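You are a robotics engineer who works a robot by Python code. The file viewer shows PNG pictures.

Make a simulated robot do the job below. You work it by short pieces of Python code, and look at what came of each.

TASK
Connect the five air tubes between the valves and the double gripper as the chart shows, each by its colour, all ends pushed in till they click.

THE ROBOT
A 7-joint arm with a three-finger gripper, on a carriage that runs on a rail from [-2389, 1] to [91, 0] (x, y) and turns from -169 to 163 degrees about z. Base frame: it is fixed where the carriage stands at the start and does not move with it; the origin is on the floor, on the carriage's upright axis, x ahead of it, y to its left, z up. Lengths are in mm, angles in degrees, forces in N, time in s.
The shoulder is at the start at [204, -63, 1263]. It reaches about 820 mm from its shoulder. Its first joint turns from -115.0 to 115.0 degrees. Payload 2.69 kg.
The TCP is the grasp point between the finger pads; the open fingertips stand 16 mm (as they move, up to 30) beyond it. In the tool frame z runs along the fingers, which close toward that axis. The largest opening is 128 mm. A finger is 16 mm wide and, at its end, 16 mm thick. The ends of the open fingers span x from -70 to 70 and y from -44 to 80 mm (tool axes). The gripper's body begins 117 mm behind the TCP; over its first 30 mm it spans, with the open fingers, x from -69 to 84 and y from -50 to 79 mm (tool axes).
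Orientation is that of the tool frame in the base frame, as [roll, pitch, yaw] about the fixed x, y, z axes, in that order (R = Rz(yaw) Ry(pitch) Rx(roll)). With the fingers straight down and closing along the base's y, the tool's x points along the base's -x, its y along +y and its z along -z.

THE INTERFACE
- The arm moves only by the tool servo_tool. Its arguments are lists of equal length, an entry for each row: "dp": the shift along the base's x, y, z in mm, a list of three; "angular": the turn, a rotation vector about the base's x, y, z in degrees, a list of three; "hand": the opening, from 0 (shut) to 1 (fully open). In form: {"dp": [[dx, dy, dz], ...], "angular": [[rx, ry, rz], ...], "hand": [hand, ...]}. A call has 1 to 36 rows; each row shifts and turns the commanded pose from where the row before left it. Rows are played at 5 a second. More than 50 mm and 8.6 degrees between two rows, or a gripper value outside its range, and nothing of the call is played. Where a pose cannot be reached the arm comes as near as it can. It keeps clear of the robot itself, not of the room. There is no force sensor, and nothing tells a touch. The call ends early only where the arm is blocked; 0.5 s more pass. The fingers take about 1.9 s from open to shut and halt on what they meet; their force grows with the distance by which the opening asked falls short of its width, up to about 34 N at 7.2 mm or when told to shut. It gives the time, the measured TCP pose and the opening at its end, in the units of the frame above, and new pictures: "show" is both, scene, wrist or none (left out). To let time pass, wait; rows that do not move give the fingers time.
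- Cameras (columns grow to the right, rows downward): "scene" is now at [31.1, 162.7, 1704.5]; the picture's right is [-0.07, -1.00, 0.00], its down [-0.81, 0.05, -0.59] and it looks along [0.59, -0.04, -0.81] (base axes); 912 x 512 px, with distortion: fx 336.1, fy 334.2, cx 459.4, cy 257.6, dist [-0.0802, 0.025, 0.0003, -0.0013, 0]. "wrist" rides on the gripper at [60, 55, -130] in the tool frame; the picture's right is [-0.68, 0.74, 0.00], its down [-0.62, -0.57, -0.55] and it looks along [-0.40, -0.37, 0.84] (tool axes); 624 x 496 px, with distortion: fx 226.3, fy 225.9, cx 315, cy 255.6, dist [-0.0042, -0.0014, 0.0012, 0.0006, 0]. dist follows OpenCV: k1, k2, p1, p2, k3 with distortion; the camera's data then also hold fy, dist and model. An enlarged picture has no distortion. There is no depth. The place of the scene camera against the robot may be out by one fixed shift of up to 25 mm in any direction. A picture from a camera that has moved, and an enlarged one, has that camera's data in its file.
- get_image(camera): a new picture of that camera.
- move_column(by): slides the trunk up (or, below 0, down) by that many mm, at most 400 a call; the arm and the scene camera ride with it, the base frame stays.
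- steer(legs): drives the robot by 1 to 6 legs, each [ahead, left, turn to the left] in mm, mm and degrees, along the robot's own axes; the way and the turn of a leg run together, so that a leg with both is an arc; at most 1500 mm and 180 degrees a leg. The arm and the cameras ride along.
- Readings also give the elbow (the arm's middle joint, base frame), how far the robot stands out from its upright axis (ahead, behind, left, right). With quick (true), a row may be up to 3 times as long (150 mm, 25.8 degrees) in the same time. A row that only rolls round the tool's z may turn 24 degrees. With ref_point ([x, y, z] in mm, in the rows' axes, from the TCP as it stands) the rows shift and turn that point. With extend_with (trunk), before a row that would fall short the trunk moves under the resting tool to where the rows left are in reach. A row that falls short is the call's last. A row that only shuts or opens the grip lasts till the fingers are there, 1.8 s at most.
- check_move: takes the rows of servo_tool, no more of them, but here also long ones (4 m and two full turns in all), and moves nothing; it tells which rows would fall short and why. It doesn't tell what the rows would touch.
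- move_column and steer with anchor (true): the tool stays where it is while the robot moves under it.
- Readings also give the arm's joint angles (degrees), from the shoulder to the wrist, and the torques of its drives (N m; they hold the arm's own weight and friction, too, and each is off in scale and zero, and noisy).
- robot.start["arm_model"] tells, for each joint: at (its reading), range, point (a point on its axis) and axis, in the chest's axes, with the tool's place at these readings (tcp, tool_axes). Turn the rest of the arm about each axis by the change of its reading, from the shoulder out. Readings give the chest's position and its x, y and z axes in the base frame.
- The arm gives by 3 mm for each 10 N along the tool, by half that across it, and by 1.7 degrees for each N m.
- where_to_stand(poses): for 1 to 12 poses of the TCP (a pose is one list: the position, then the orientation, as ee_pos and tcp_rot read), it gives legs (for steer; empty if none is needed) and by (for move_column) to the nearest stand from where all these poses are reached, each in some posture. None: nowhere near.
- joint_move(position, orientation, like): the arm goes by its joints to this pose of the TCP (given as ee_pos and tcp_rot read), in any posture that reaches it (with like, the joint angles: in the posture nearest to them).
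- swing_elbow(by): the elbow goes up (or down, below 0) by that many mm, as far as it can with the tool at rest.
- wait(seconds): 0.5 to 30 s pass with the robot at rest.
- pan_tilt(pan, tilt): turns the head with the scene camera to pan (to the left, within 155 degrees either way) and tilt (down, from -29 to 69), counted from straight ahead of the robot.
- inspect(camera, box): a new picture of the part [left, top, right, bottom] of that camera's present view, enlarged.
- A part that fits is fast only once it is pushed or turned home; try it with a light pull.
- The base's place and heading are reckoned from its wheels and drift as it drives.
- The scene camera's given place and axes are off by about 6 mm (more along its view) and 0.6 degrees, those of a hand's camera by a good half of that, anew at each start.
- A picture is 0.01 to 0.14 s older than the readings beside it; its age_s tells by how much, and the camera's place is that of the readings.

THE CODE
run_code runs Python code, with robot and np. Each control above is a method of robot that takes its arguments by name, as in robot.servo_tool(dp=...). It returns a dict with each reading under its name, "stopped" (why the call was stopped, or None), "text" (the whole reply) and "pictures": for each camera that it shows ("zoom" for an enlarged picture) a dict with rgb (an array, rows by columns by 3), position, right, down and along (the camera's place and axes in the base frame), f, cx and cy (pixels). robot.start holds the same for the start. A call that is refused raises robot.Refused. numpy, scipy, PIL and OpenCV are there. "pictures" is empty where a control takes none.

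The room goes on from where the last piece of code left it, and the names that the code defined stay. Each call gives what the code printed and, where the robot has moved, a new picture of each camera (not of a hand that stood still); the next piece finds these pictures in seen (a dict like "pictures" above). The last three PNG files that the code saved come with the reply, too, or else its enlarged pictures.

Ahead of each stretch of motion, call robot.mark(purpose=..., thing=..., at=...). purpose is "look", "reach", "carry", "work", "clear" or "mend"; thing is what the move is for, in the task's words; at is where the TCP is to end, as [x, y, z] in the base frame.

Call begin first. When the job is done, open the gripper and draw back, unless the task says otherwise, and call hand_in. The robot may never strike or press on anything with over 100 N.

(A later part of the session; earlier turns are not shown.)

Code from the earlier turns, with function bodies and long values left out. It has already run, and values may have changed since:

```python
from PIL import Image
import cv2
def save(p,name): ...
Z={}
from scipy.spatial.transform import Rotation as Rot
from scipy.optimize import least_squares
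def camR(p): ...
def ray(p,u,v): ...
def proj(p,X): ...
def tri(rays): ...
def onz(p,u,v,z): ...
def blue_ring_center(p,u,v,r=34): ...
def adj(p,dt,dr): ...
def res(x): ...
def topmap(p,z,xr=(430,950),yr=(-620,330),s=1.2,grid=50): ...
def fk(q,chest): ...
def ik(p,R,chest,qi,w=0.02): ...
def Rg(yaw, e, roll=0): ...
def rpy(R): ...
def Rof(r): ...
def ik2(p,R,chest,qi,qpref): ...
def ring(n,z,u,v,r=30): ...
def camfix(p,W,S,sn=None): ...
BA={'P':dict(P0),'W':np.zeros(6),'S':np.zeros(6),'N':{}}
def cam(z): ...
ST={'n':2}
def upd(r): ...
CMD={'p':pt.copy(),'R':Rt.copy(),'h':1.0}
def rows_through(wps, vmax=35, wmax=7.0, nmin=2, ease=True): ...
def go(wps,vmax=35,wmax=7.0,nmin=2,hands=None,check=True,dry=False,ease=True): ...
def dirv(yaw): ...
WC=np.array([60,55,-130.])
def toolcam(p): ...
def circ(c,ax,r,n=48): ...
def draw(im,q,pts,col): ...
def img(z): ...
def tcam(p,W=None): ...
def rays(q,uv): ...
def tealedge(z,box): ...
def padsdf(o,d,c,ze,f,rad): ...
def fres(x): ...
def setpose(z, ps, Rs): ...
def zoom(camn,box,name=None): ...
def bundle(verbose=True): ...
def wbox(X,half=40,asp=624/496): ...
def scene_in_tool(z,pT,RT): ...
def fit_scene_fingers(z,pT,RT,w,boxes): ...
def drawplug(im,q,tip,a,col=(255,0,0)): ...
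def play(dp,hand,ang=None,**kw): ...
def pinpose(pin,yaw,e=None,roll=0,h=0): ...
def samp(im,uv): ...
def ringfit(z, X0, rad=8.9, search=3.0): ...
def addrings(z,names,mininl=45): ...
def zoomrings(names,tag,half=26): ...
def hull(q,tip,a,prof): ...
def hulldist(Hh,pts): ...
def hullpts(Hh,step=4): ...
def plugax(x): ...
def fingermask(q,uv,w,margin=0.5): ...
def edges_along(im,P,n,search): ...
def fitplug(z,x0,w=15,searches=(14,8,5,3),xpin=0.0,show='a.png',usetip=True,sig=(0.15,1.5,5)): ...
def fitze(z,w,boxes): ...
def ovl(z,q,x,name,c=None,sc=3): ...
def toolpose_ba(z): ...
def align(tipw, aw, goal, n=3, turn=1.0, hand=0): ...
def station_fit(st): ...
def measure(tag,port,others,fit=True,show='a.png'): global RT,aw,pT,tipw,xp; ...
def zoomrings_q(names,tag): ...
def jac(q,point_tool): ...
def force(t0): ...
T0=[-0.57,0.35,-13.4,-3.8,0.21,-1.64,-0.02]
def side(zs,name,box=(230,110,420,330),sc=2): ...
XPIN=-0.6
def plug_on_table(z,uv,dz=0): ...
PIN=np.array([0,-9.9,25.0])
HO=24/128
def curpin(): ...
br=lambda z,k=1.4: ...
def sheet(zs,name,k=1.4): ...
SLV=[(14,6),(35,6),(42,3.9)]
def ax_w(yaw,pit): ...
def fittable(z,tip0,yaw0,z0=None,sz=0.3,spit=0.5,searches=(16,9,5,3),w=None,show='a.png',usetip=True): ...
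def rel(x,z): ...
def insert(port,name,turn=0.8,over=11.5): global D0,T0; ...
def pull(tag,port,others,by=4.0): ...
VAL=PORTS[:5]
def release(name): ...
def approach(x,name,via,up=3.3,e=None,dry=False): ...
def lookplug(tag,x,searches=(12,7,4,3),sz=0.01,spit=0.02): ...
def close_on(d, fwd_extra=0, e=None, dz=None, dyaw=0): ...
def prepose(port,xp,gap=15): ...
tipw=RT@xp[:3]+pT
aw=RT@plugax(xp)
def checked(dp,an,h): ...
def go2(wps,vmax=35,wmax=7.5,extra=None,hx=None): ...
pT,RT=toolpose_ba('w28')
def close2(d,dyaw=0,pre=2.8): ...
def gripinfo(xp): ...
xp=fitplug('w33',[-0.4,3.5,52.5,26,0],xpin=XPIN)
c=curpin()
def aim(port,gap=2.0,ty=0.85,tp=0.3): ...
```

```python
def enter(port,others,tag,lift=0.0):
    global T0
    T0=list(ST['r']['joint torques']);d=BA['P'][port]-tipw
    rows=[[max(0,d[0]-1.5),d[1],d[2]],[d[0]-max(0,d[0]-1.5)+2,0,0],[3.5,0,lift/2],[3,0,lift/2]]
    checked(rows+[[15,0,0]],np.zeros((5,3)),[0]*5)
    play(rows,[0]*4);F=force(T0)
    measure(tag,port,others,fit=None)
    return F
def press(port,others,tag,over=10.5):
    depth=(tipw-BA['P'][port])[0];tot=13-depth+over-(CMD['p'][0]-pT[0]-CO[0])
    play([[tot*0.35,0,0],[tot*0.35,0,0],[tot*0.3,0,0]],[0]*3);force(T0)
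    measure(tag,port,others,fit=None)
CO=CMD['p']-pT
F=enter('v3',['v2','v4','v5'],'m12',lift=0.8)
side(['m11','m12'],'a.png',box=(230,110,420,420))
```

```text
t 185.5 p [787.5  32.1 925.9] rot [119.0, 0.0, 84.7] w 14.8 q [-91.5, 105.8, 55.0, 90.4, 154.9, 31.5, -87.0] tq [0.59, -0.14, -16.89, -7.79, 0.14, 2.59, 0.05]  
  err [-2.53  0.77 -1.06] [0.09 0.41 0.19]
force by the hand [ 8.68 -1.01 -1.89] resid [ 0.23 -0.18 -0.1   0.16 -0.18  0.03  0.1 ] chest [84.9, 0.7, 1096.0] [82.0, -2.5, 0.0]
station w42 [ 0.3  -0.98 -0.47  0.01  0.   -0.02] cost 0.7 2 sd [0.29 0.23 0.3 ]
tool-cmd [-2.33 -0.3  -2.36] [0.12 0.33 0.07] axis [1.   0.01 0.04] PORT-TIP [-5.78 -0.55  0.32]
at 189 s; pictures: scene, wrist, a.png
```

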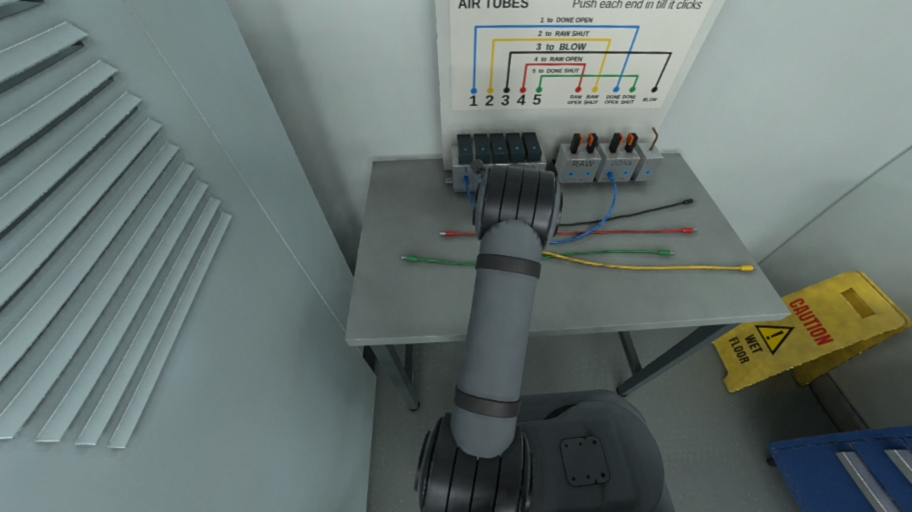

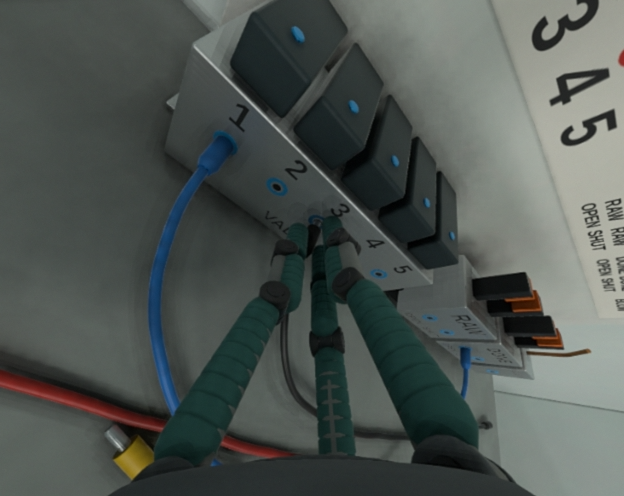

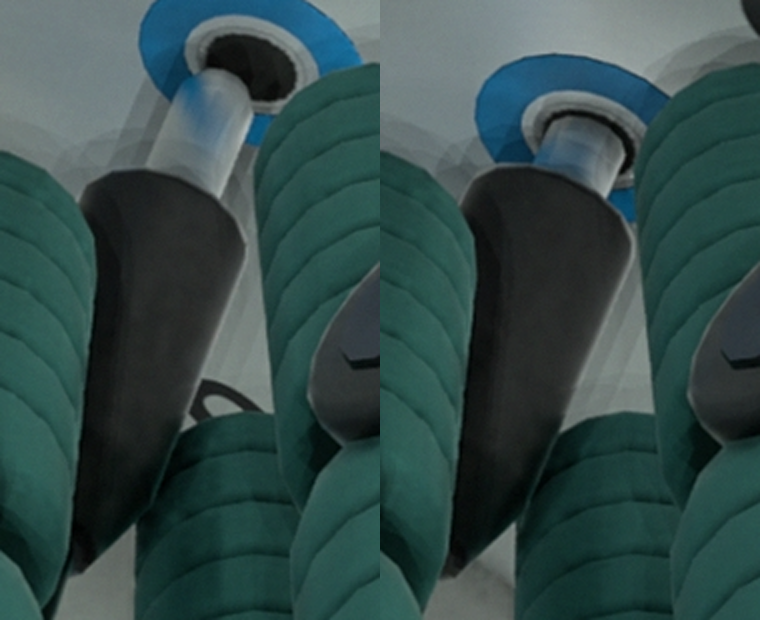

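```python
play([[4.5,-0.3,0.7],[4.5,0,0.5],[4,0,0]],[0]*3);force(T0)
measure('m13','v3',['v2','v4','v5'],fit=None)
side(['m12','m13'],'a.png',box=(230,110,420,420))
```

```text
t 191.4 p [794.9  31.1 926.6] rot [119.2, -0.1, 84.7] w 14.8 q [-89.5, 103.8, 55.2, 89.1, 154.6, 29.8, -85.8] tq [1.09, -1.06, -18.14, -11.2, 0.44, 3.72, -0.01]  
  err [-8.13  0.07 -1.56] [0.2  0.6  0.19]
force by the hand [20.31 -1.64 -3.14] resid [-0.01 -0.01 -0.02 -0.06  0.05 -0.17  0.04] chest [84.1, 0.1, 1097.6] [81.9, -2.5, 0.0]
station w43 [-0.1   0.03  0.49 -0.03 -0.    0.02] cost 0.2 2 sd [0.29 0.22 0.29]
tool-cmd [-8.56 -0.15 -1.6 ] [0.16 0.61 0.09] axis [1.   0.01 0.03] PORT-TIP [-12.44  -0.44  -1.4 ]
at 195 s; pictures: scene, wrist, a.png
```

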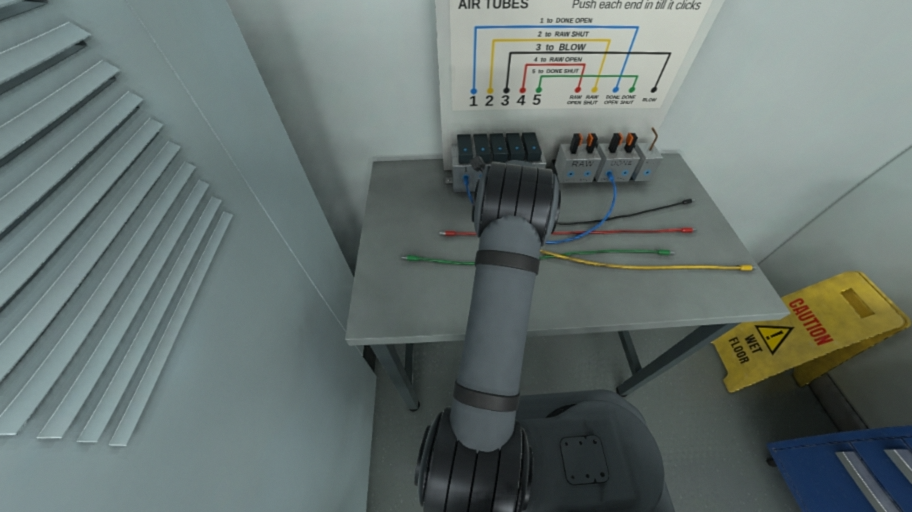

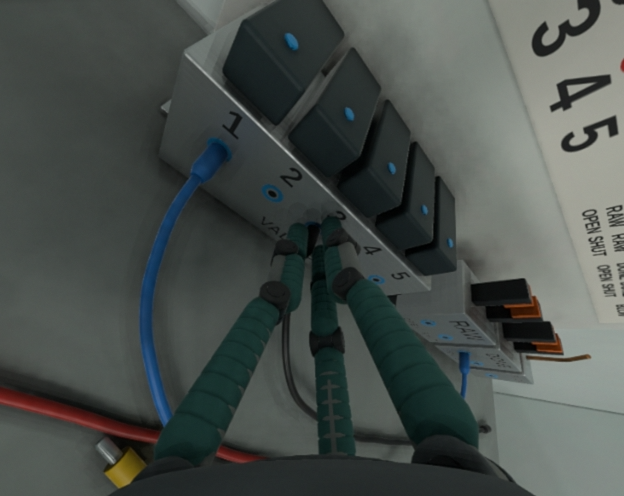

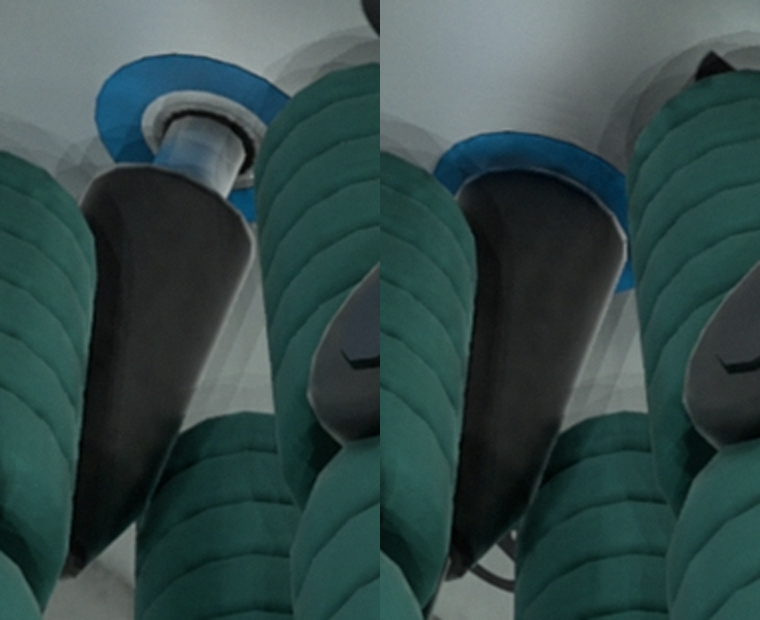

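```python
play([[3,0,0],[0,0,0]],[0]*2);force(T0)
measure('m14','v3',['v2','v4','v5'],fit=None)
pull('m15','v3',['v2','v4','v5'])
side(['m13','m14','m15'],'a.png')
zoom('scene',[370,150,770,300],'s34');Image.fromarray(topmap(cam('s34'),855)).save('map.png')
```

```text
t 197.2 p [795.5  30.8 927.8] rot [119.1, -0.1, 84.6] w 15.2 q [-89.3, 103.5, 55.4, 88.8, 154.8, 29.7, -85.8] tq [1.24, -2.11, -17.75, -12.24, 0.31, 4.18, -0.01]  
  err [-10.53  -0.23  -0.36] [0.19 0.5  0.09]
force by the hand [27.26 -1.47 -5.62] resid [ 0.05 -0.05 -0.04  0.01 -0.01 -0.09  0.03] chest [81.9, 1.1, 1096.7] [81.9, -2.5, 0.0]
station w44 [ 0.16 -0.13  0.3   0.01 -0.01 -0.02] cost 0.1 2 sd [0.29 0.23 0.3 ]
tool-cmd [-10.86  -0.19  -0.74] [0.2  0.47 0.06] axis [1.   0.01 0.03] PORT-TIP [-13.19  -0.39  -2.38]
t 201.0 p [795.3  30.6 927.4] rot [118.4, -0.2, 84.8] w 15.2 q [-90.4, 104.9, 55.2, 89.9, 154.1, 32.0, -86.5] tq [0.21, 2.6, -15.75, -4.19, 0.48, 1.17, -0.01]  
  err [ 4.13 -0.43 -0.76] [ 0.23 -0.21  0.28]
force by the hand [-7.37 -1.58  0.97] resid [-0.1   0.09  0.06 -0.04  0.03  0.1   0.05] chest [86.2, -1.4, 1096.4] [82.4, -2.5, 0.0]
station w45 [ 0.07 -0.16  0.14  0.01 -0.   -0.02] cost 0.1 2 sd [0.29 0.23 0.29]
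tool-cmd [ 3.56 -0.36 -1.31] [ 0.26 -0.34  0.26] axis [1.   0.02 0.05] PORT-TIP [-13.06  -0.41  -2.49]
at 205 s; pictures: scene, wrist, a.png, map.png
```

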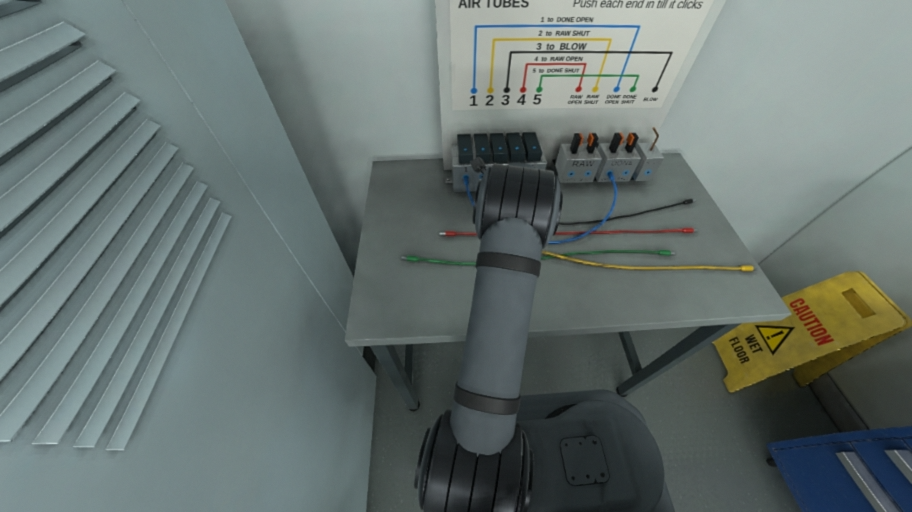

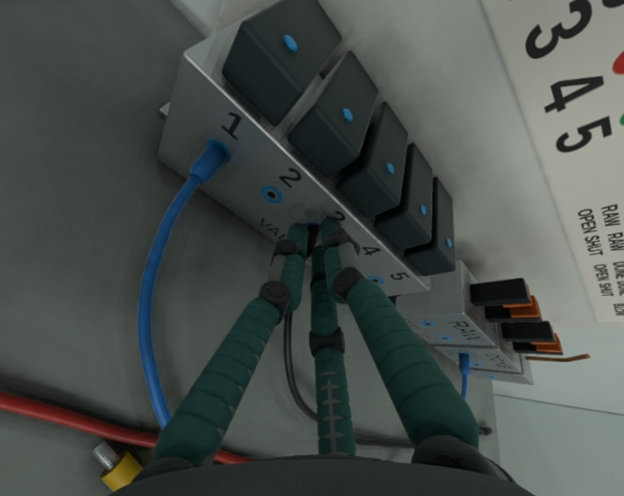

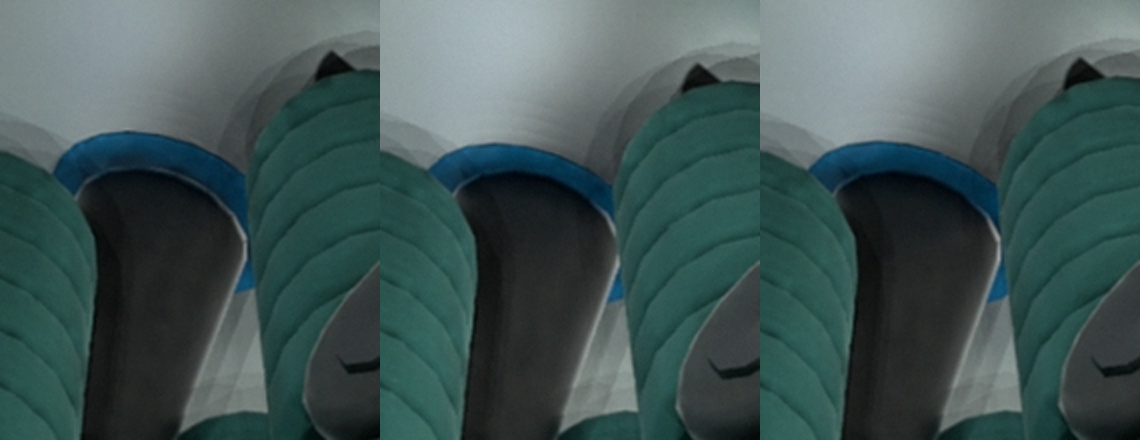

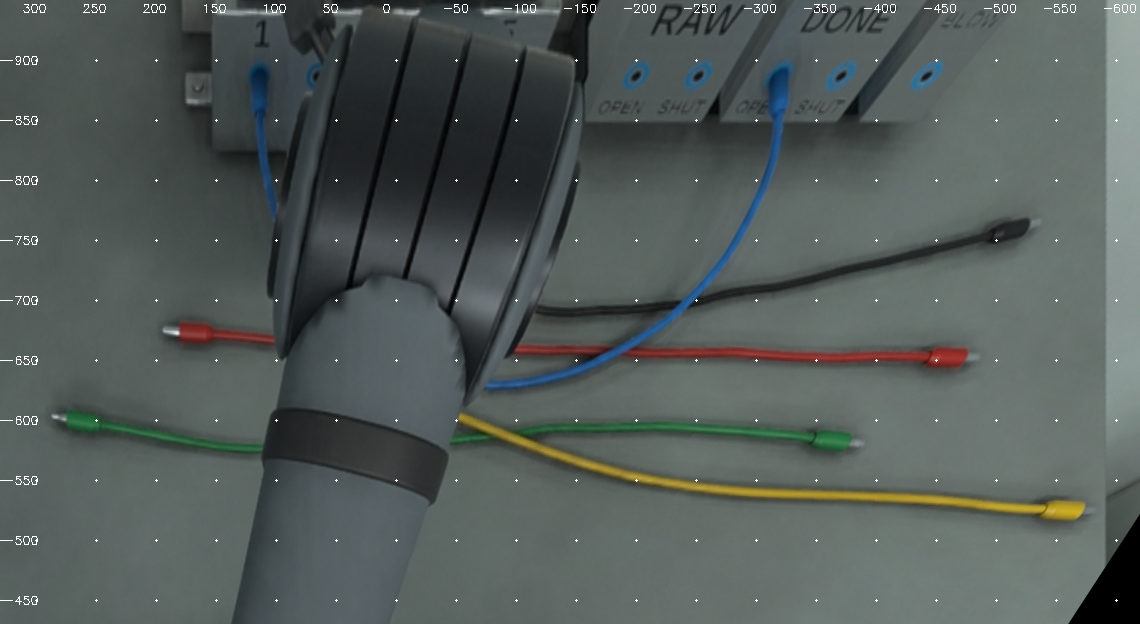

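```python
def seatfit(z,port,w=None,show='a.png',x0=None,lat=0.5,ang=2.0,searches=(7,4,3)):
    q=cam(z);P0_=BA['P'][port];isw=Z[z]['st'][0]=='w';qt_=tcam(Z[z]) if isw else None
    im=cv2.GaussianBlur(np.sqrt(np.asarray(Z[z]['rgb']).astype(float)),(0,0),1.0);x=np.r_[P0_+[13,0,0],0,0.] if x0 is None else np.array(x0,float);H_,W_=im.shape[:2]
    for se in searches:
        a=ax_w(*x[3:]);Hs=hull(q,x[:3],a,SLV);Hb=hull(q,x[:3],a,[(41,3.2),(70,3.6)])
        P,n=hullpts(Hs,2);keep=(P[:,0]>3)&(P[:,0]<W_-4)&(P[:,1]>3)&(P[:,1]<H_-4)&(hulldist(Hb,P)>2)
        if w is not None and isw: m=fingermask(qt_,P,w,1.2);keep&=~(m[0]|m[1])
        Q,g=edges_along(im,P[keep],n[keep],se);Q=Q[g>0.12]
        def f(x):
            a=ax_w(*x[3:]);m=x[:3]-8*a-P0_
            return np.concatenate([hulldist(hull(q,x[:3],a,SLV),Q)/2.5,m[1:]/lat*3,x[3:]/ang*3])
        s=least_squares(f,x);x=s.x
    print(z,port,'tip-port',x[:3]-P0_,'yaw,pit',x[3:],'cost',round(s.cost,1),len(Q))
    if show:
        o=np.clip(img(z)*1.6,0,255).astype(np.uint8);cv2.polylines(o,[np.round(hull(q,x[:3],ax_w(*x[3:]),SLV)*16).astype(np.int32)],True,(255,255,255),1,cv2.LINE_AA,4)
        Image.fromarray(o).save(show)
    return x
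for z,p_ in [('m4','do'),('m7','v1'),('m13','v3'),('m15','v3')]: seatfit(z,p_,w=15,searches=(5,3,3))
zoom('scene',[640,180,720,225],'s35');zoom('scene',[560,150,680,200],'s36');addrings('s36',['ro','rs','ds','bl']);station_fit(Z['s35']['st'])
xkR=fittable('s35',[765,-538],-74,sz=0.01,spit=0.02,searches=(25,14,8,4),show='b.png')
```

```text
m4 do tip-port [13.55 -0.16  0.16] yaw,pit [0.15 0.29] cost 15.4 130
m7 v1 tip-port [13.33 -0.09  0.14] yaw,pit [0.15 0.17] cost 15.3 135
m13 v3 tip-port [12.87  0.1  -0.07] yaw,pit [ 0.28 -0.3 ] cost 4.4 133
m15 v3 tip-port [13.7   0.1  -0.06] yaw,pit [ 0.79 -0.57] cost 5.1 132
ro s36 [ 83.41 258.02] 8.67 65 pred [ 83.51 258.11]
rs s36 [207.37 253.36] 8.67 67 pred [207.57 253.43]
ds s36 [490.15 242.65] 8.71 66 pred [490.37 242.74]
bl s36 [658.95 236.24] 8.73 65 pred [659.03 236.36]
station s45 [-0.   -0.03 -0.01  0.    0.   -0.  ] cost 0.0 4 sd [0.84 0.75 0.83]
s35 tip [ 762.24 -533.79  856.47] yaw,pit [-75.8   0. ] cost 13.2 111
at 207 s; pictures: a.png, b.png
```

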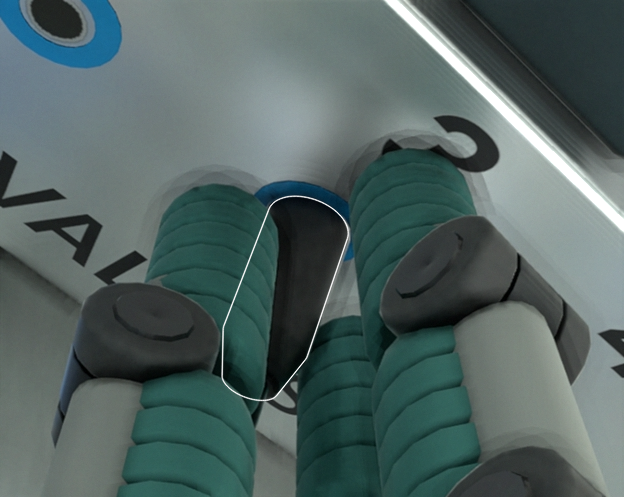

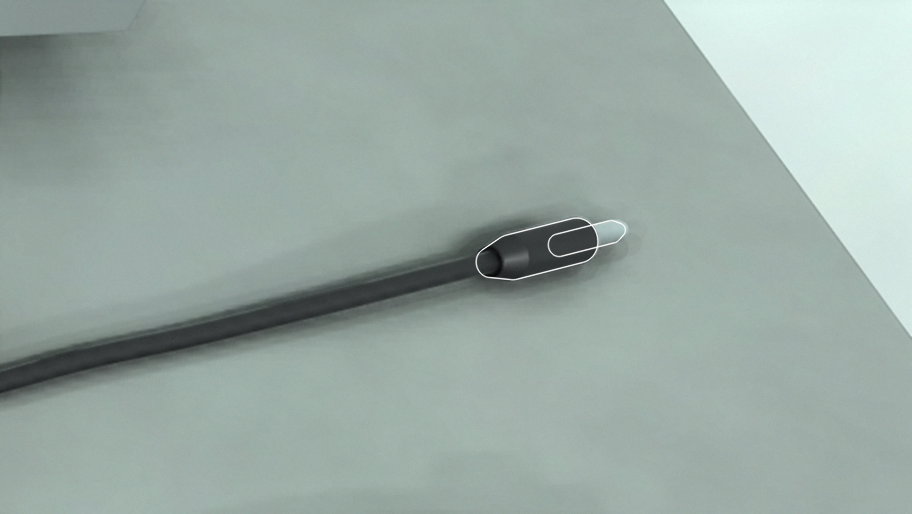

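```python
E=24;LP=31.0
CMD['p']=CMD['p']+[0,0,-0.5]
release('black air tube, left end')
c=curpin()
via=[(c+[-24,0,32],-5),([745,-200,960],-30),([740,-440,925],-70)]
approach(xkR,'black air tube, right end',via,dry=True)
```

```text
t 208.6 p [790.3  30.7 925.9] rot [118.6, -0.1, 84.3] w 24.1 q [-90.8, 105.2, 55.0, 90.4, 155.1, 31.8, -87.1] tq [0.39, -0.22, -16.45, -6.12, 0.21, 1.63, -0.02]  
  err [-0.87 -0.33 -1.76] [ 0.15 -0.   -0.21]
would fall short: row 9, 10, 11, 12, 13, 14, 15, 16, 17 (row 9: joint 5 at its end (1 is at the shoulder); short by 18.0 mm and 3.0 degrees; another posture of the arm reaches the last pose; with extend_with the robot looks for a place from which the rows are in reach)
at 209 s; pictures: scene, wrist
```

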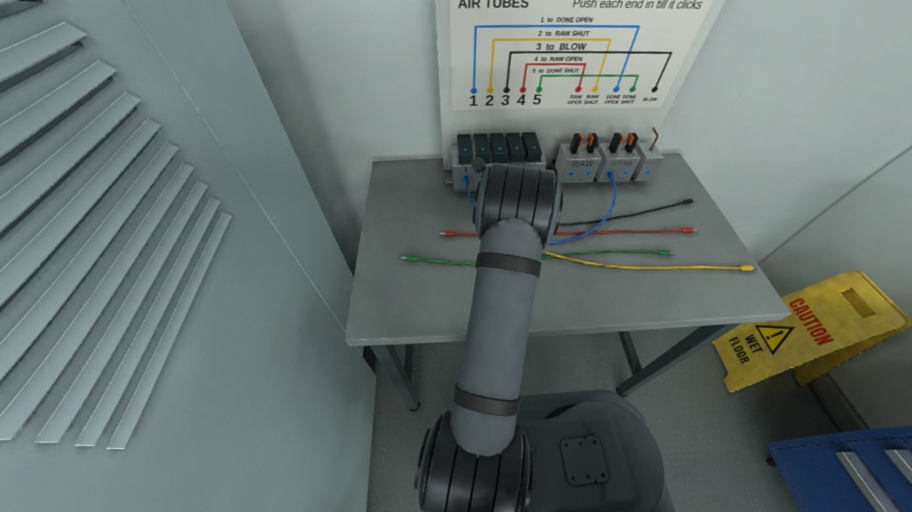

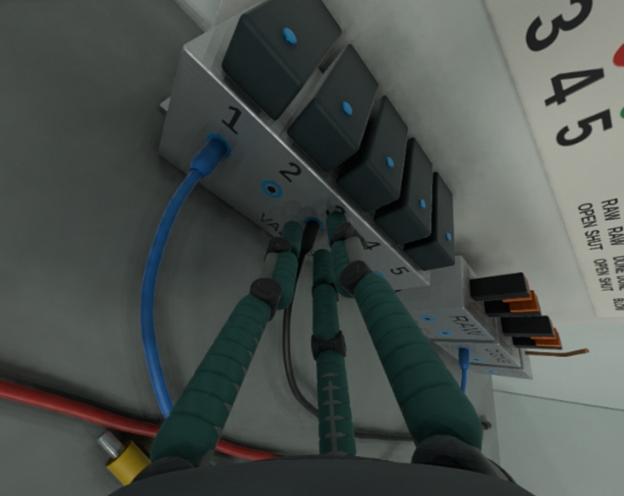

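```python
CH=np.array([85,0.3,1097.])
qc=np.array(ST['r']['joint angles'],float)
pa,Ra,_=pinpose([745,15,965],-5,30)
qa,err=ik(pa,Ra,CH,qc);print(qa.round(0),err)
pinR=xkR[:3]-LP*dirv(xkR[3])
pb,Rb,_=pinpose(pinR+[-8,30,85],xkR[3],26)
qb,err=ik2(pb,Rb,CH,np.array([17,11,72,69,109,-69,66.]),np.array([20,0]));print(qb.round(0),err)
for f in np.linspace(0,1,11):
    p,R,pts=fk(qa+(qb-qa)*f,CH);print((p+R@[0,0,30]).round(0),R[:,2],'cam',(p+R@WC).round(0),pts[5].round(0))
```

```text
[-96. 114.  40. 104. 145.  30. -80.] 0.007965829347896575
[ 20.   2.  52.  90.  93. -56.  63.] 0.01092315634639198
[754.  14. 971.] [ 0.86 -0.08 -0.5 ] cam [ 649.   84. 1099.] [ 487.   38. 1126.]
[766.  10. 933.] [ 0.79 -0.08 -0.61] cam [ 682.   74. 1078.] [ 522.   34. 1122.]
[774.  -9. 900.] [ 0.7  -0.11 -0.7 ] cam [ 713.   52. 1057.] [ 557.   23. 1118.]
[778. -43. 874.] [ 0.61 -0.16 -0.78] cam [ 741.   20. 1038.] [ 589.    7. 1114.]
[779. -91. 856.] [ 0.52 -0.24 -0.82] cam [ 764.  -23. 1022.] [ 618.  -15. 1110.]
[ 777. -148.  847.] [ 0.43 -0.34 -0.83] cam [ 781.  -74. 1011.] [ 643.  -42. 1106.]
[ 774. -214.  849.] [ 0.36 -0.45 -0.82] cam [ 793. -131. 1007.] [ 663.  -73. 1102.]
[ 769. -284.  860.] [ 0.29 -0.57 -0.77] cam [ 798. -191. 1011.] [ 677. -106. 1097.]
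[ 763. -354.  881.] [ 0.25 -0.68 -0.68] cam [ 797. -250. 1023.] [ 685. -142. 1093.]
[ 756. -422.  911.] [ 0.23 -0.79 -0.57] cam [ 790. -305. 1043.] [ 686. -178. 1089.]
[ 749. -482.  948.] [ 0.22 -0.87 -0.44] cam [ 778. -352. 1068.] [ 680. -212. 1084.]
at 209 s; pictures: none, as the robot has not moved
```

```python
pa,Ra,_=pinpose([725,0,1030],-5,32)
qa,err=ik(pa,Ra,CH,qc)
pb,Rb,_=pinpose(pinR+[-14,55,150],xkR[3],34)
qb,err=ik2(pb,Rb,CH,np.array([17,11,52,89,109,-59,66.]),np.array([20,0]));print(qa.round(0),qb.round(0),err)
for f in np.linspace(0,1,9):
    p,R,pts=fk(qa+(qb-qa)*f,CH);print((p+R@[0,0,30]).round(0),'cam',(p+R@WC).round(0))
c=curpin()
go2([pinpose(c+[-24,0,32],-5,28,h=HO),(pa,Ra,HO)],vmax=40)
robot.mark(purpose='reach',thing='black air tube, right end',at=list(pinpose(pinR,xkR[3])[0]))
try:
    upd(robot.joint_move(position=list(pb),orientation=list(rpy(Rb)),like=list(qb)));CMD.update(p=pb.copy(),R=Rb.copy())
    print(ST['p']-pb)
except robot.Refused as ex: print('refused',ex)
```

```text
[-83. 107.  24. 112. 123.  23. -57.] [ 20.   2.  39.  87. 116. -51.  33.] 0.014154393542190828
[ 734.   -1. 1036.] cam [ 634.   68. 1167.]
[ 760.  -36. 1011.] cam [ 680.   39. 1153.]
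[780. -81. 992.] cam [ 720.   -1. 1141.]
[ 793. -135.  979.] cam [ 754.  -50. 1132.]
[ 799. -197.  972.] cam [ 779. -106. 1125.]
[ 797. -262.  972.] cam [ 794. -166. 1123.]
[ 787. -330.  979.] cam [ 799. -228. 1126.]
[ 769. -396.  992.] cam [ 792. -289. 1134.]
[ 743. -458. 1012.] cam [ 776. -345. 1147.]
t 210.0 p [ 707.4    0.2 1051.8] rot [122.0, -0.1, 84.9] w 24.1 q [-85.2, 108.8, 24.9, 110.8, 121.5, 22.9, -54.7] tq [0.32, -0.18, -12.04, -6.66, 0.3, 1.44, 0.04]  
  err [-1.71 -1.19  0.16] [ 0.1  -0.01 -0.1 ]
t 213.4 p [ 736.5 -433.7 1028.6] rot [124.2, 0.2, 14.1] w 24.1 q [16.5, 6.8, 39.6, 86.8, 116.1, -49.6, 31.8] tq [0.14, 0.7, -14.75, -5.98, -1.23, -0.72, 0.02]  
[-0.41  0.32 -0.06]
at 213 s; pictures: scene, wrist
```

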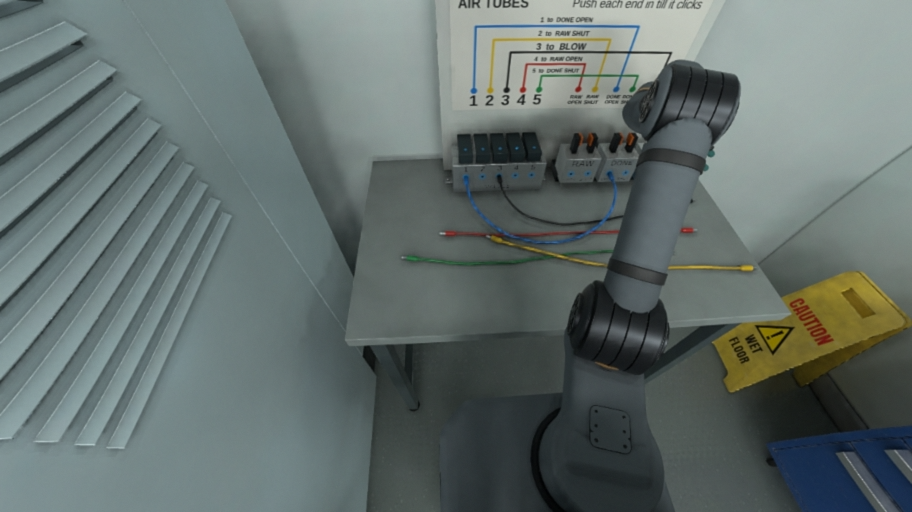

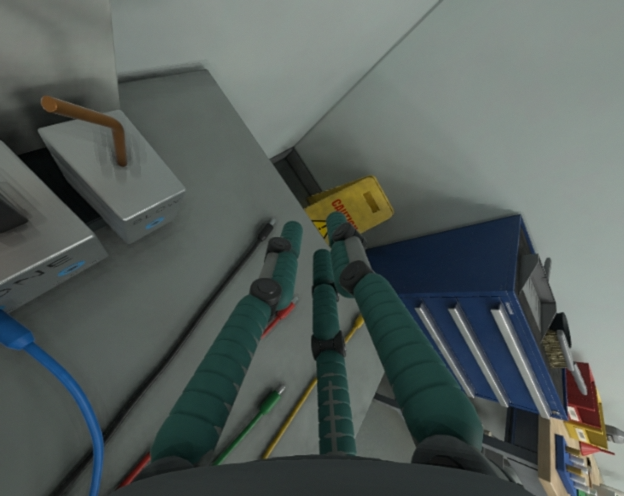

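```python
zoom('wrist',[215,190,319,273],'w34');setpose('w34',[ST['p'],CMD['p']],[ST['R'],CMD['R']])
x2=fittable('w34',xkR,xkR[3],sz=0.01,spit=0.02,w=24.1,searches=(14,8,4),show='b.png')
assert np.linalg.norm(x2[:2]-xkR[:2])<5
xkR[:2]=(xkR[:2]+x2[:2])/2;xkR[3]=(xkR[3]+x2[3])/2
def approach(x,name,via,up=4.0,e=None,side=0):
    a=dirv(x[3]);pin=np.array([x[0],x[1],x[2]])-LP*ax_w(*x[3:])+side*np.array([-a[1],a[0],0])
    robot.mark(purpose='reach',thing=name,at=list(pinpose(pin,x[3],e)[0]))
    wp=[pinpose(p_,y_,h=HO) for p_,y_ in via]+[pinpose(pin+[0,0,24]-3*a,x[3],e,h=HO)]
    return go2(wp,vmax=40,extra=[3*a+[0,0,-11],[0,0,-13+up]])
approach(xkR,'black air tube, right end',[])
xkR,d=lookplug('w35',xkR)
```

```text
w34 tip [ 762.79 -533.92  856.47] yaw,pit [-76.41   0.  ] cost 19.3 122
t 215.3 p [ 749.4 -485.3  879.8] rot [113.8, -0.2, 13.9] w 24.1 q [17.6, 8.2, 69.6, 78.0, 83.9, -57.4, 72.4] tq [0.27, 0.25, -16.46, -5.13, -0.92, -1.53, -0.05]  
  err [-1.15  0.2   0.11] [-0.15 -0.24  0.  ]
w35 tip [ 764.61 -532.89  856.47] yaw,pit [-75.34   0.  ] cost 13.4 132
pinch point from hand pin: fwd -0.2 left 2.7 up -4.1 dyaw 0.7 tool-cmd [-0.95  0.04  0.08]
at 215 s; pictures: scene, wrist, b.png, a.png
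```

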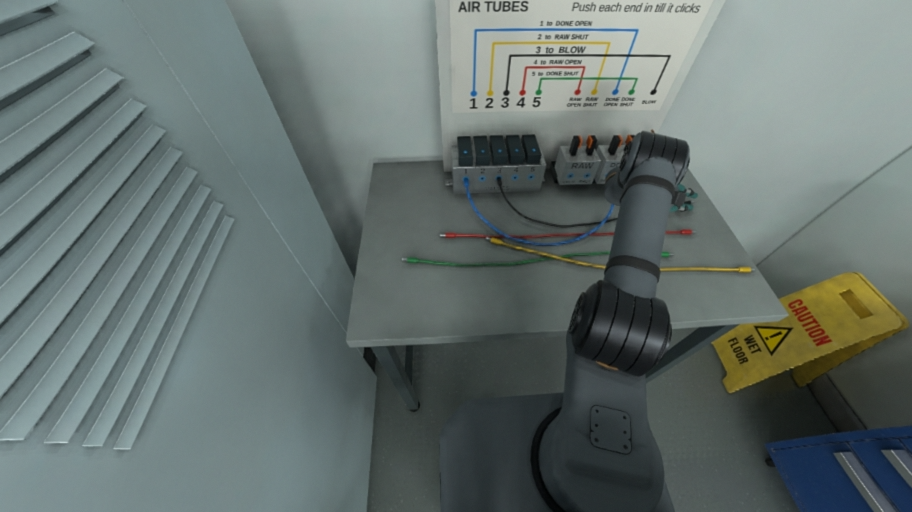

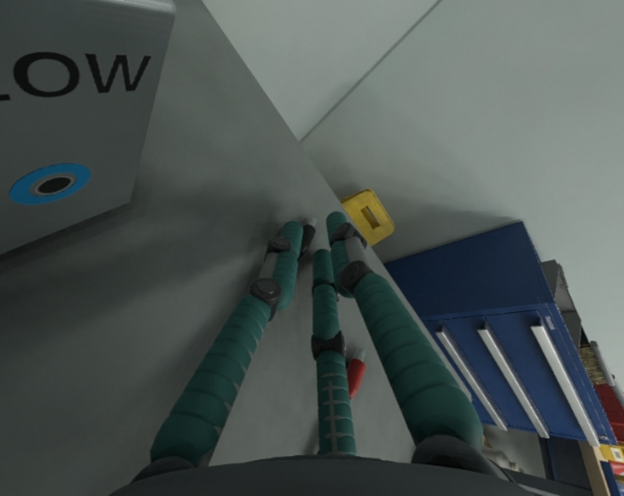

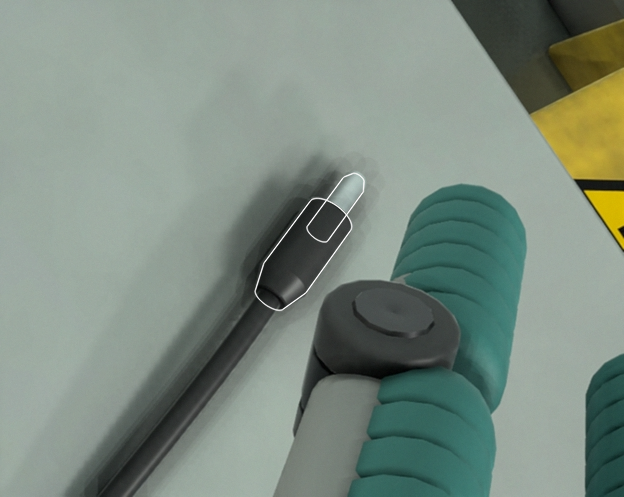

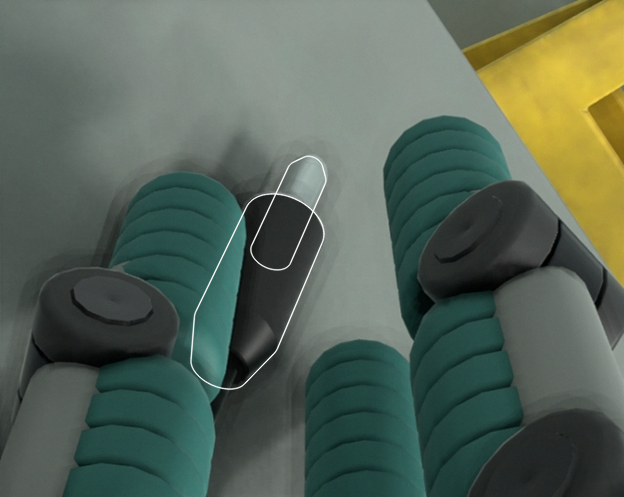

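```python
def grab(d,tag,dyaw=0):
    global xp
    close2(d,dyaw)
    zoom('wrist',[262,192,366,275],tag);xp=fitplug(tag,[-0.4,PIN[1]+LP*np.sin(np.radians(E)),PIN[2]+LP*np.cos(np.radians(E)),E,0],w=ST['r']['gripper_width'],xpin=XPIN,show='b.png');gripinfo(xp)
    assert ST['r']['gripper_width']>14
grab(d,'w36')
c=curpin()
robot.mark(purpose='carry',thing='black air tube, right end to BLOW',at=list(prepose('bl',xp,10)[0]))
go2([pinpose(c+[-3,6,28],-73),pinpose([748,-440,918],-42),pinpose([770,-401,908],-10),prepose('bl',xp,10)],vmax=30)
measure('m16','bl',['rs','ds','bl']);gripinfo(xp)
```

```text
t 221.4 p [ 752.7 -484.   876.3] rot [113.5, -0.2, 13.9] w 15.1 q [17.5, 8.1, 71.1, 76.0, 84.5, -57.5, 71.7] tq [-0.57, -0.31, -14.41, -3.74, -0.49, -0.4, 0.05]  
  err [-0.45  0.64  3.55] [-0.44 -0.31  0.  ]
plug tip [-0.24  3.34 53.65] pitch,yaw [27.18  0.53] sd [0.18 0.21 0.44 0.5  0.25] pin [ -0.52 -10.6   26.5 ] len 30.5 cost 29.3 126
tip ahead of pinch 31.4 plug below finger axes 3.6 tip ahead of thumb 15.2
t 225.4 p [ 771.1 -395.1  925.1] rot [117.4, -0.1, 90.1] w 15.1 q [51.0, -6.3, 53.8, 99.1, -46.6, -53.5, 130.9] tq [-0.05, -0.11, -15.53, -4.39, 0.61, -1.23, -0.01]  
  err [0.4  1.   0.23] [0.1  0.22 0.1 ]
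station w51 [-0.54 -0.1   0.25  0.    0.   -0.01] cost 0.2 2 sd [0.32 0.28 0.31]
plug tip [ 0.69  3.56 53.56] pitch,yaw [27.33  2.4 ] sd [0.16 0.18 0.36 0.48 0.25] pin [ -0.59 -10.43  26.5 ] len 30.5 cost 16.9 135
tool-cmd [-0.73  0.57 -0.41] [0.15 0.17 0.04] axis [ 1.    0.04 -0.  ] PORT-TIP [10.77 -1.59  0.32]
tip ahead of pinch 31.4 plug below finger axes 3.5 tip ahead of thumb 15.2
at 228 s; pictures: scene, wrist, b.png, a.png
```

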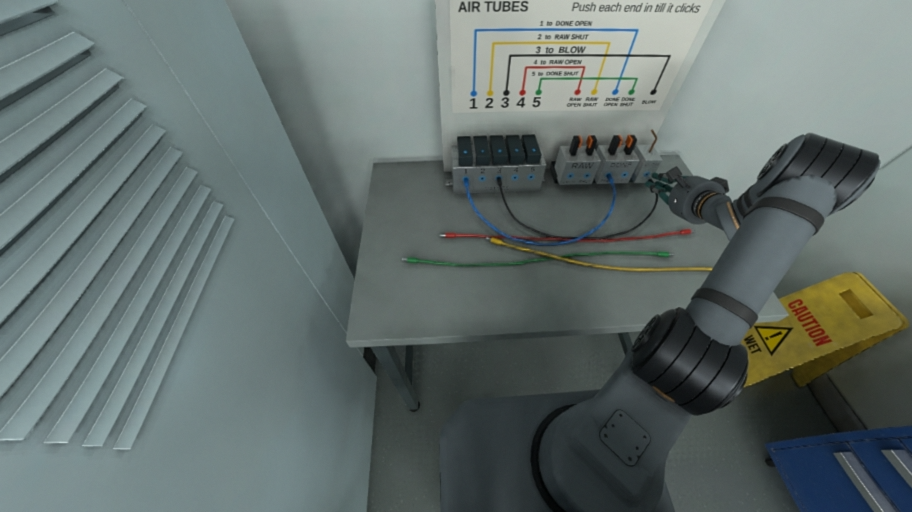

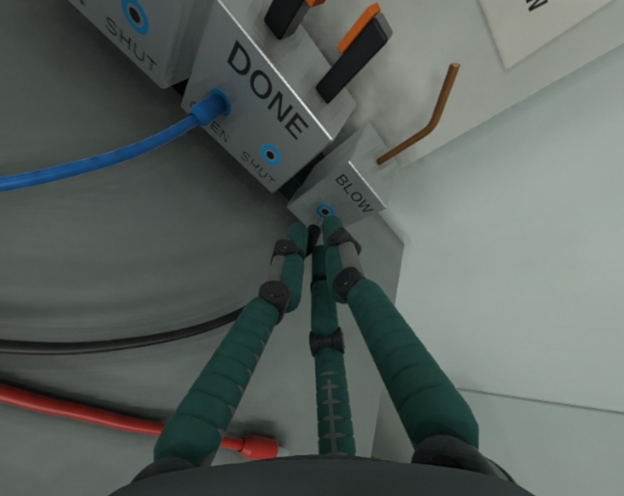

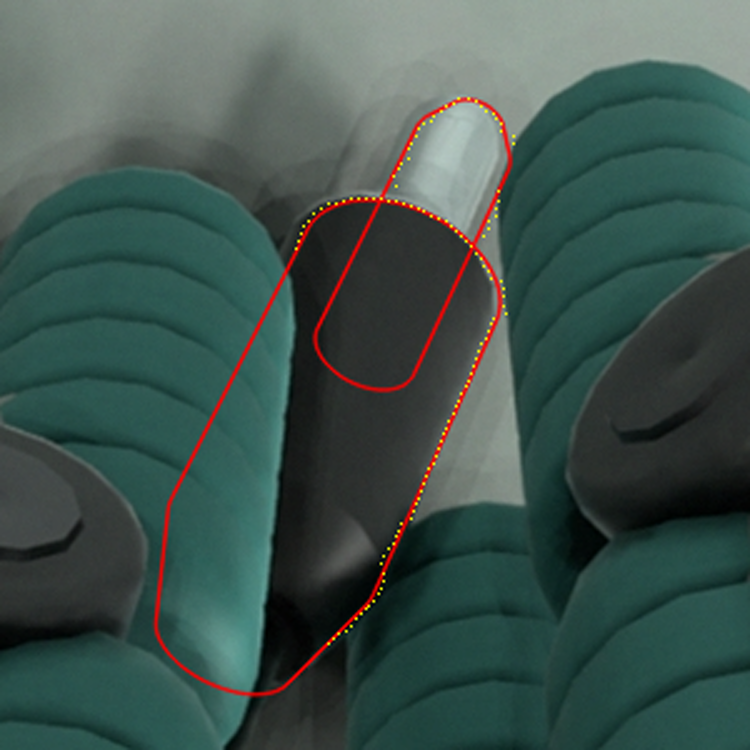

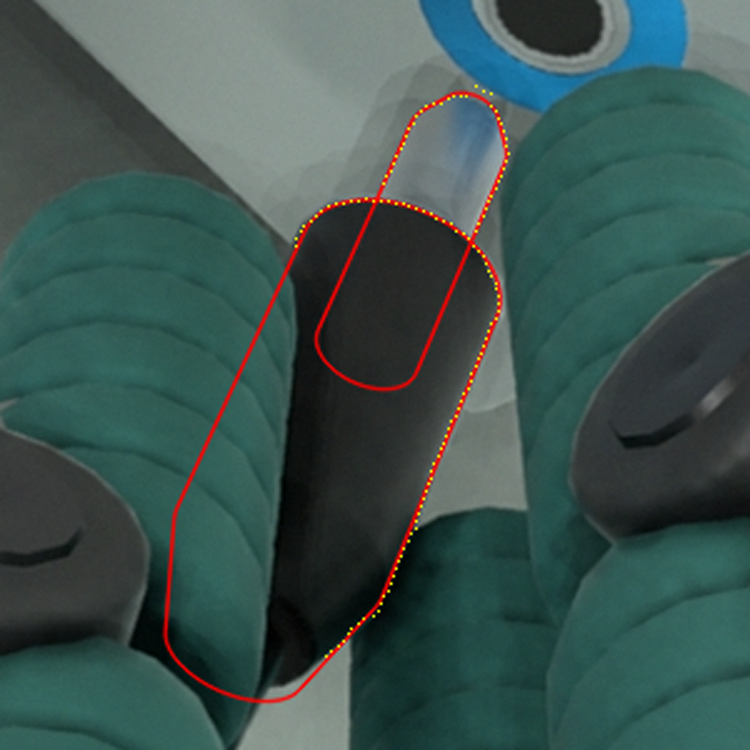

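```python
def push(port,others,tag,over=11.5):
    global T0
    T0=list(ST['r']['joint torques']);d=BA['P'][port]-tipw
    assert np.hypot(d[1],d[2])<2.2 and 0.3<d[0]<5
    lift=np.clip(aw[2]*25,-1,1.2);sw=np.clip(aw[1]*25,-1,1)
    r0=max(0,d[0]-1.8)
    rows=[[r0,d[1],d[2]],[d[0]-r0+2,0,0],[4.5,0,0],[5.5,sw/2,lift/2],[5.5,sw/2,lift/2],[over-7.2,0,0],[3,0,0]]
    checked(rows,np.zeros((7,3)),[0]*7)
    play(rows,[0]*7);force(T0)
    measure(tag,port,others,fit=None)
    return seatfit(tag,port,w=15,searches=(5,3,3),show=None)
def plugin(port,others,name,tag):
    robot.mark(purpose='work',thing=name,at=list(CMD['p']+BA['P'][port]-tipw+[13,0,0]))
    aim(port);measure(tag+'a',port,others);gripinfo(xp)
    x=push(port,others,tag+'b');side([tag+'a',tag+'b'],'a.png',box=(230,110,420,420));return x
x=plugin('bl',['rs','ds'],'black air tube, right end into BLOW','m17')
```

```text
t 229.3 p [ 778.9 -396.5  927.1] rot [117.2, -0.1, 88.2] w 15.1 q [49.7, -6.1, 53.7, 98.9, -43.7, -52.0, 129.7] tq [0.15, 0.26, -15.43, -4.68, 0.6, -1.39, -0.04]  
  err [-0.57 -0.59  1.91] [0.1  0.02 0.27]
station w52 [-0.07  0.21 -0.08  0.    0.    0.  ] cost 0.0 1 sd [0.75 0.27 0.72]
plug tip [ 0.57  3.3  53.78] pitch,yaw [26.61  2.17] sd [0.15 0.17 0.36 0.42 0.23] pin [ -0.59 -10.36  26.5 ] len 30.5 cost 12.6 133
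tool-cmd [-1.23 -0.51  1.37] [0.11 0.   0.29] axis [ 1.    0.01 -0.01] PORT-TIP [ 2.37  1.   -1.59]
tip ahead of pinch 31.5 plug below finger axes 3.4 tip ahead of thumb 15.6
t 234.2 p [ 794.6 -395.4  924.5] rot [118.2, -0.4, 88.3] w 15.1 q [48.9, -6.8, 55.6, 93.6, -47.3, -48.1, 133.3] tq [-5.19, -2.87, -17.45, -11.15, 2.57, -1.93, -0.02]  
  err [-12.04  -0.66   1.15] [0.43 1.01 0.37]
force by the hand [25.84 -7.23 -4.63] resid [ 0.05 -0.05  0.01 -0.05 -0.08  0.01  0.05] chest [81.0, 0.9, 1105.2] [81.9, -2.5, 0.0]
station w53 [ 0.37  0.1   0.42  0.02 -0.01 -0.02] cost 0.3 2 sd [0.23 0.25 0.22]
tool-cmd [-12.57  -0.96   1.1 ] [0.5  0.96 0.3 ] axis [ 1.    0.01 -0.03] PORT-TIP [-13.1    0.13   1.34]
m17b bl tip-port [13.32  0.32 -0.12] yaw,pit [ 0.78 -0.28] cost 4.3 127
at 237 s; pictures: scene, wrist, a.png
```

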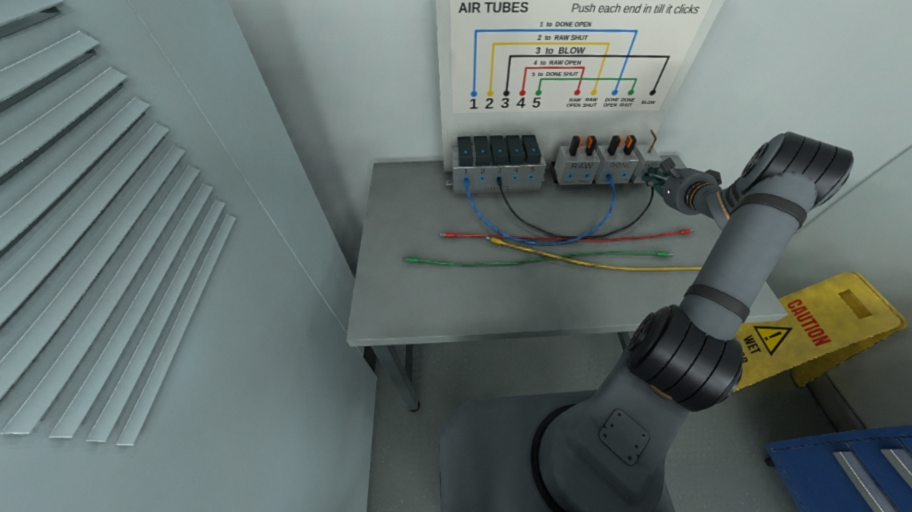

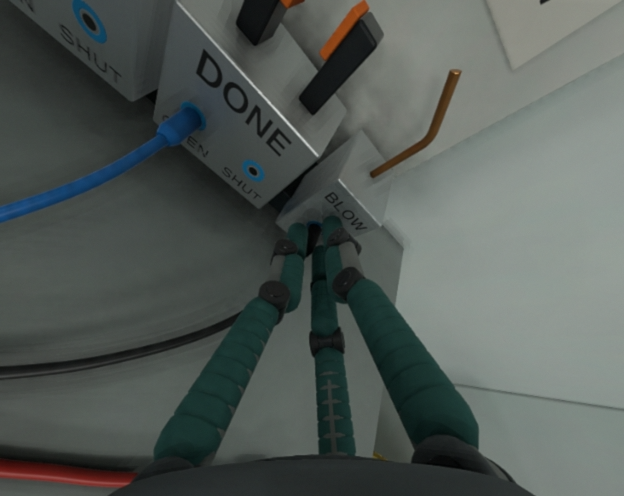

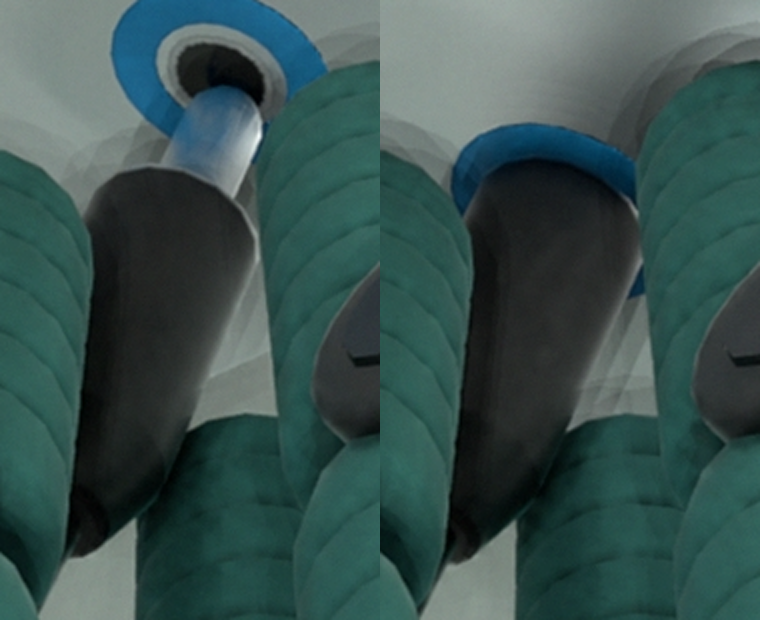

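```python
pull('m18','bl',['rs','ds']);seatfit('m18','bl',w=15,searches=(5,3,3),show=None)
zoom('scene',[370,150,770,300],'s37');Image.fromarray(topmap(cam('s37'),855)).save('map.png')
zoom('scene',[430,190,610,290],'s38');sheet(['s38'],'b.png')
```

```text
t 239.4 p [ 794.2 -395.1  924.1] rot [116.9, 0.0, 88.1] w 15.1 q [48.9, -6.4, 55.2, 96.1, -43.3, -50.9, 130.1] tq [0.66, 1.53, -13.58, -2.52, 0.0, -0.77, -0.03]  
  err [ 4.13 -0.36  0.75] [-0.01 -0.27  0.17]
force by the hand [-4.54  1.15 -1.82] resid [-0.52  0.66 -0.09  0.13 -0.05  0.01  0.01] chest [87.4, -0.2, 1103.1] [82.3, -2.5, 0.0]
station w54 [-0.29  0.03 -0.28  0.    0.01  0.  ] cost 0.1 1 sd [0.72 0.25 0.74]
tool-cmd [ 3.86 -0.6   0.26] [-0.02 -0.32  0.15] axis [ 1.  0. -0.] PORT-TIP [-13.45   0.1    1.07]
m18 bl tip-port [13.41  0.25 -0.06] yaw,pit [0.26 0.15] cost 9.9 126
at 244 s; pictures: scene, wrist, map.png, b.png
```

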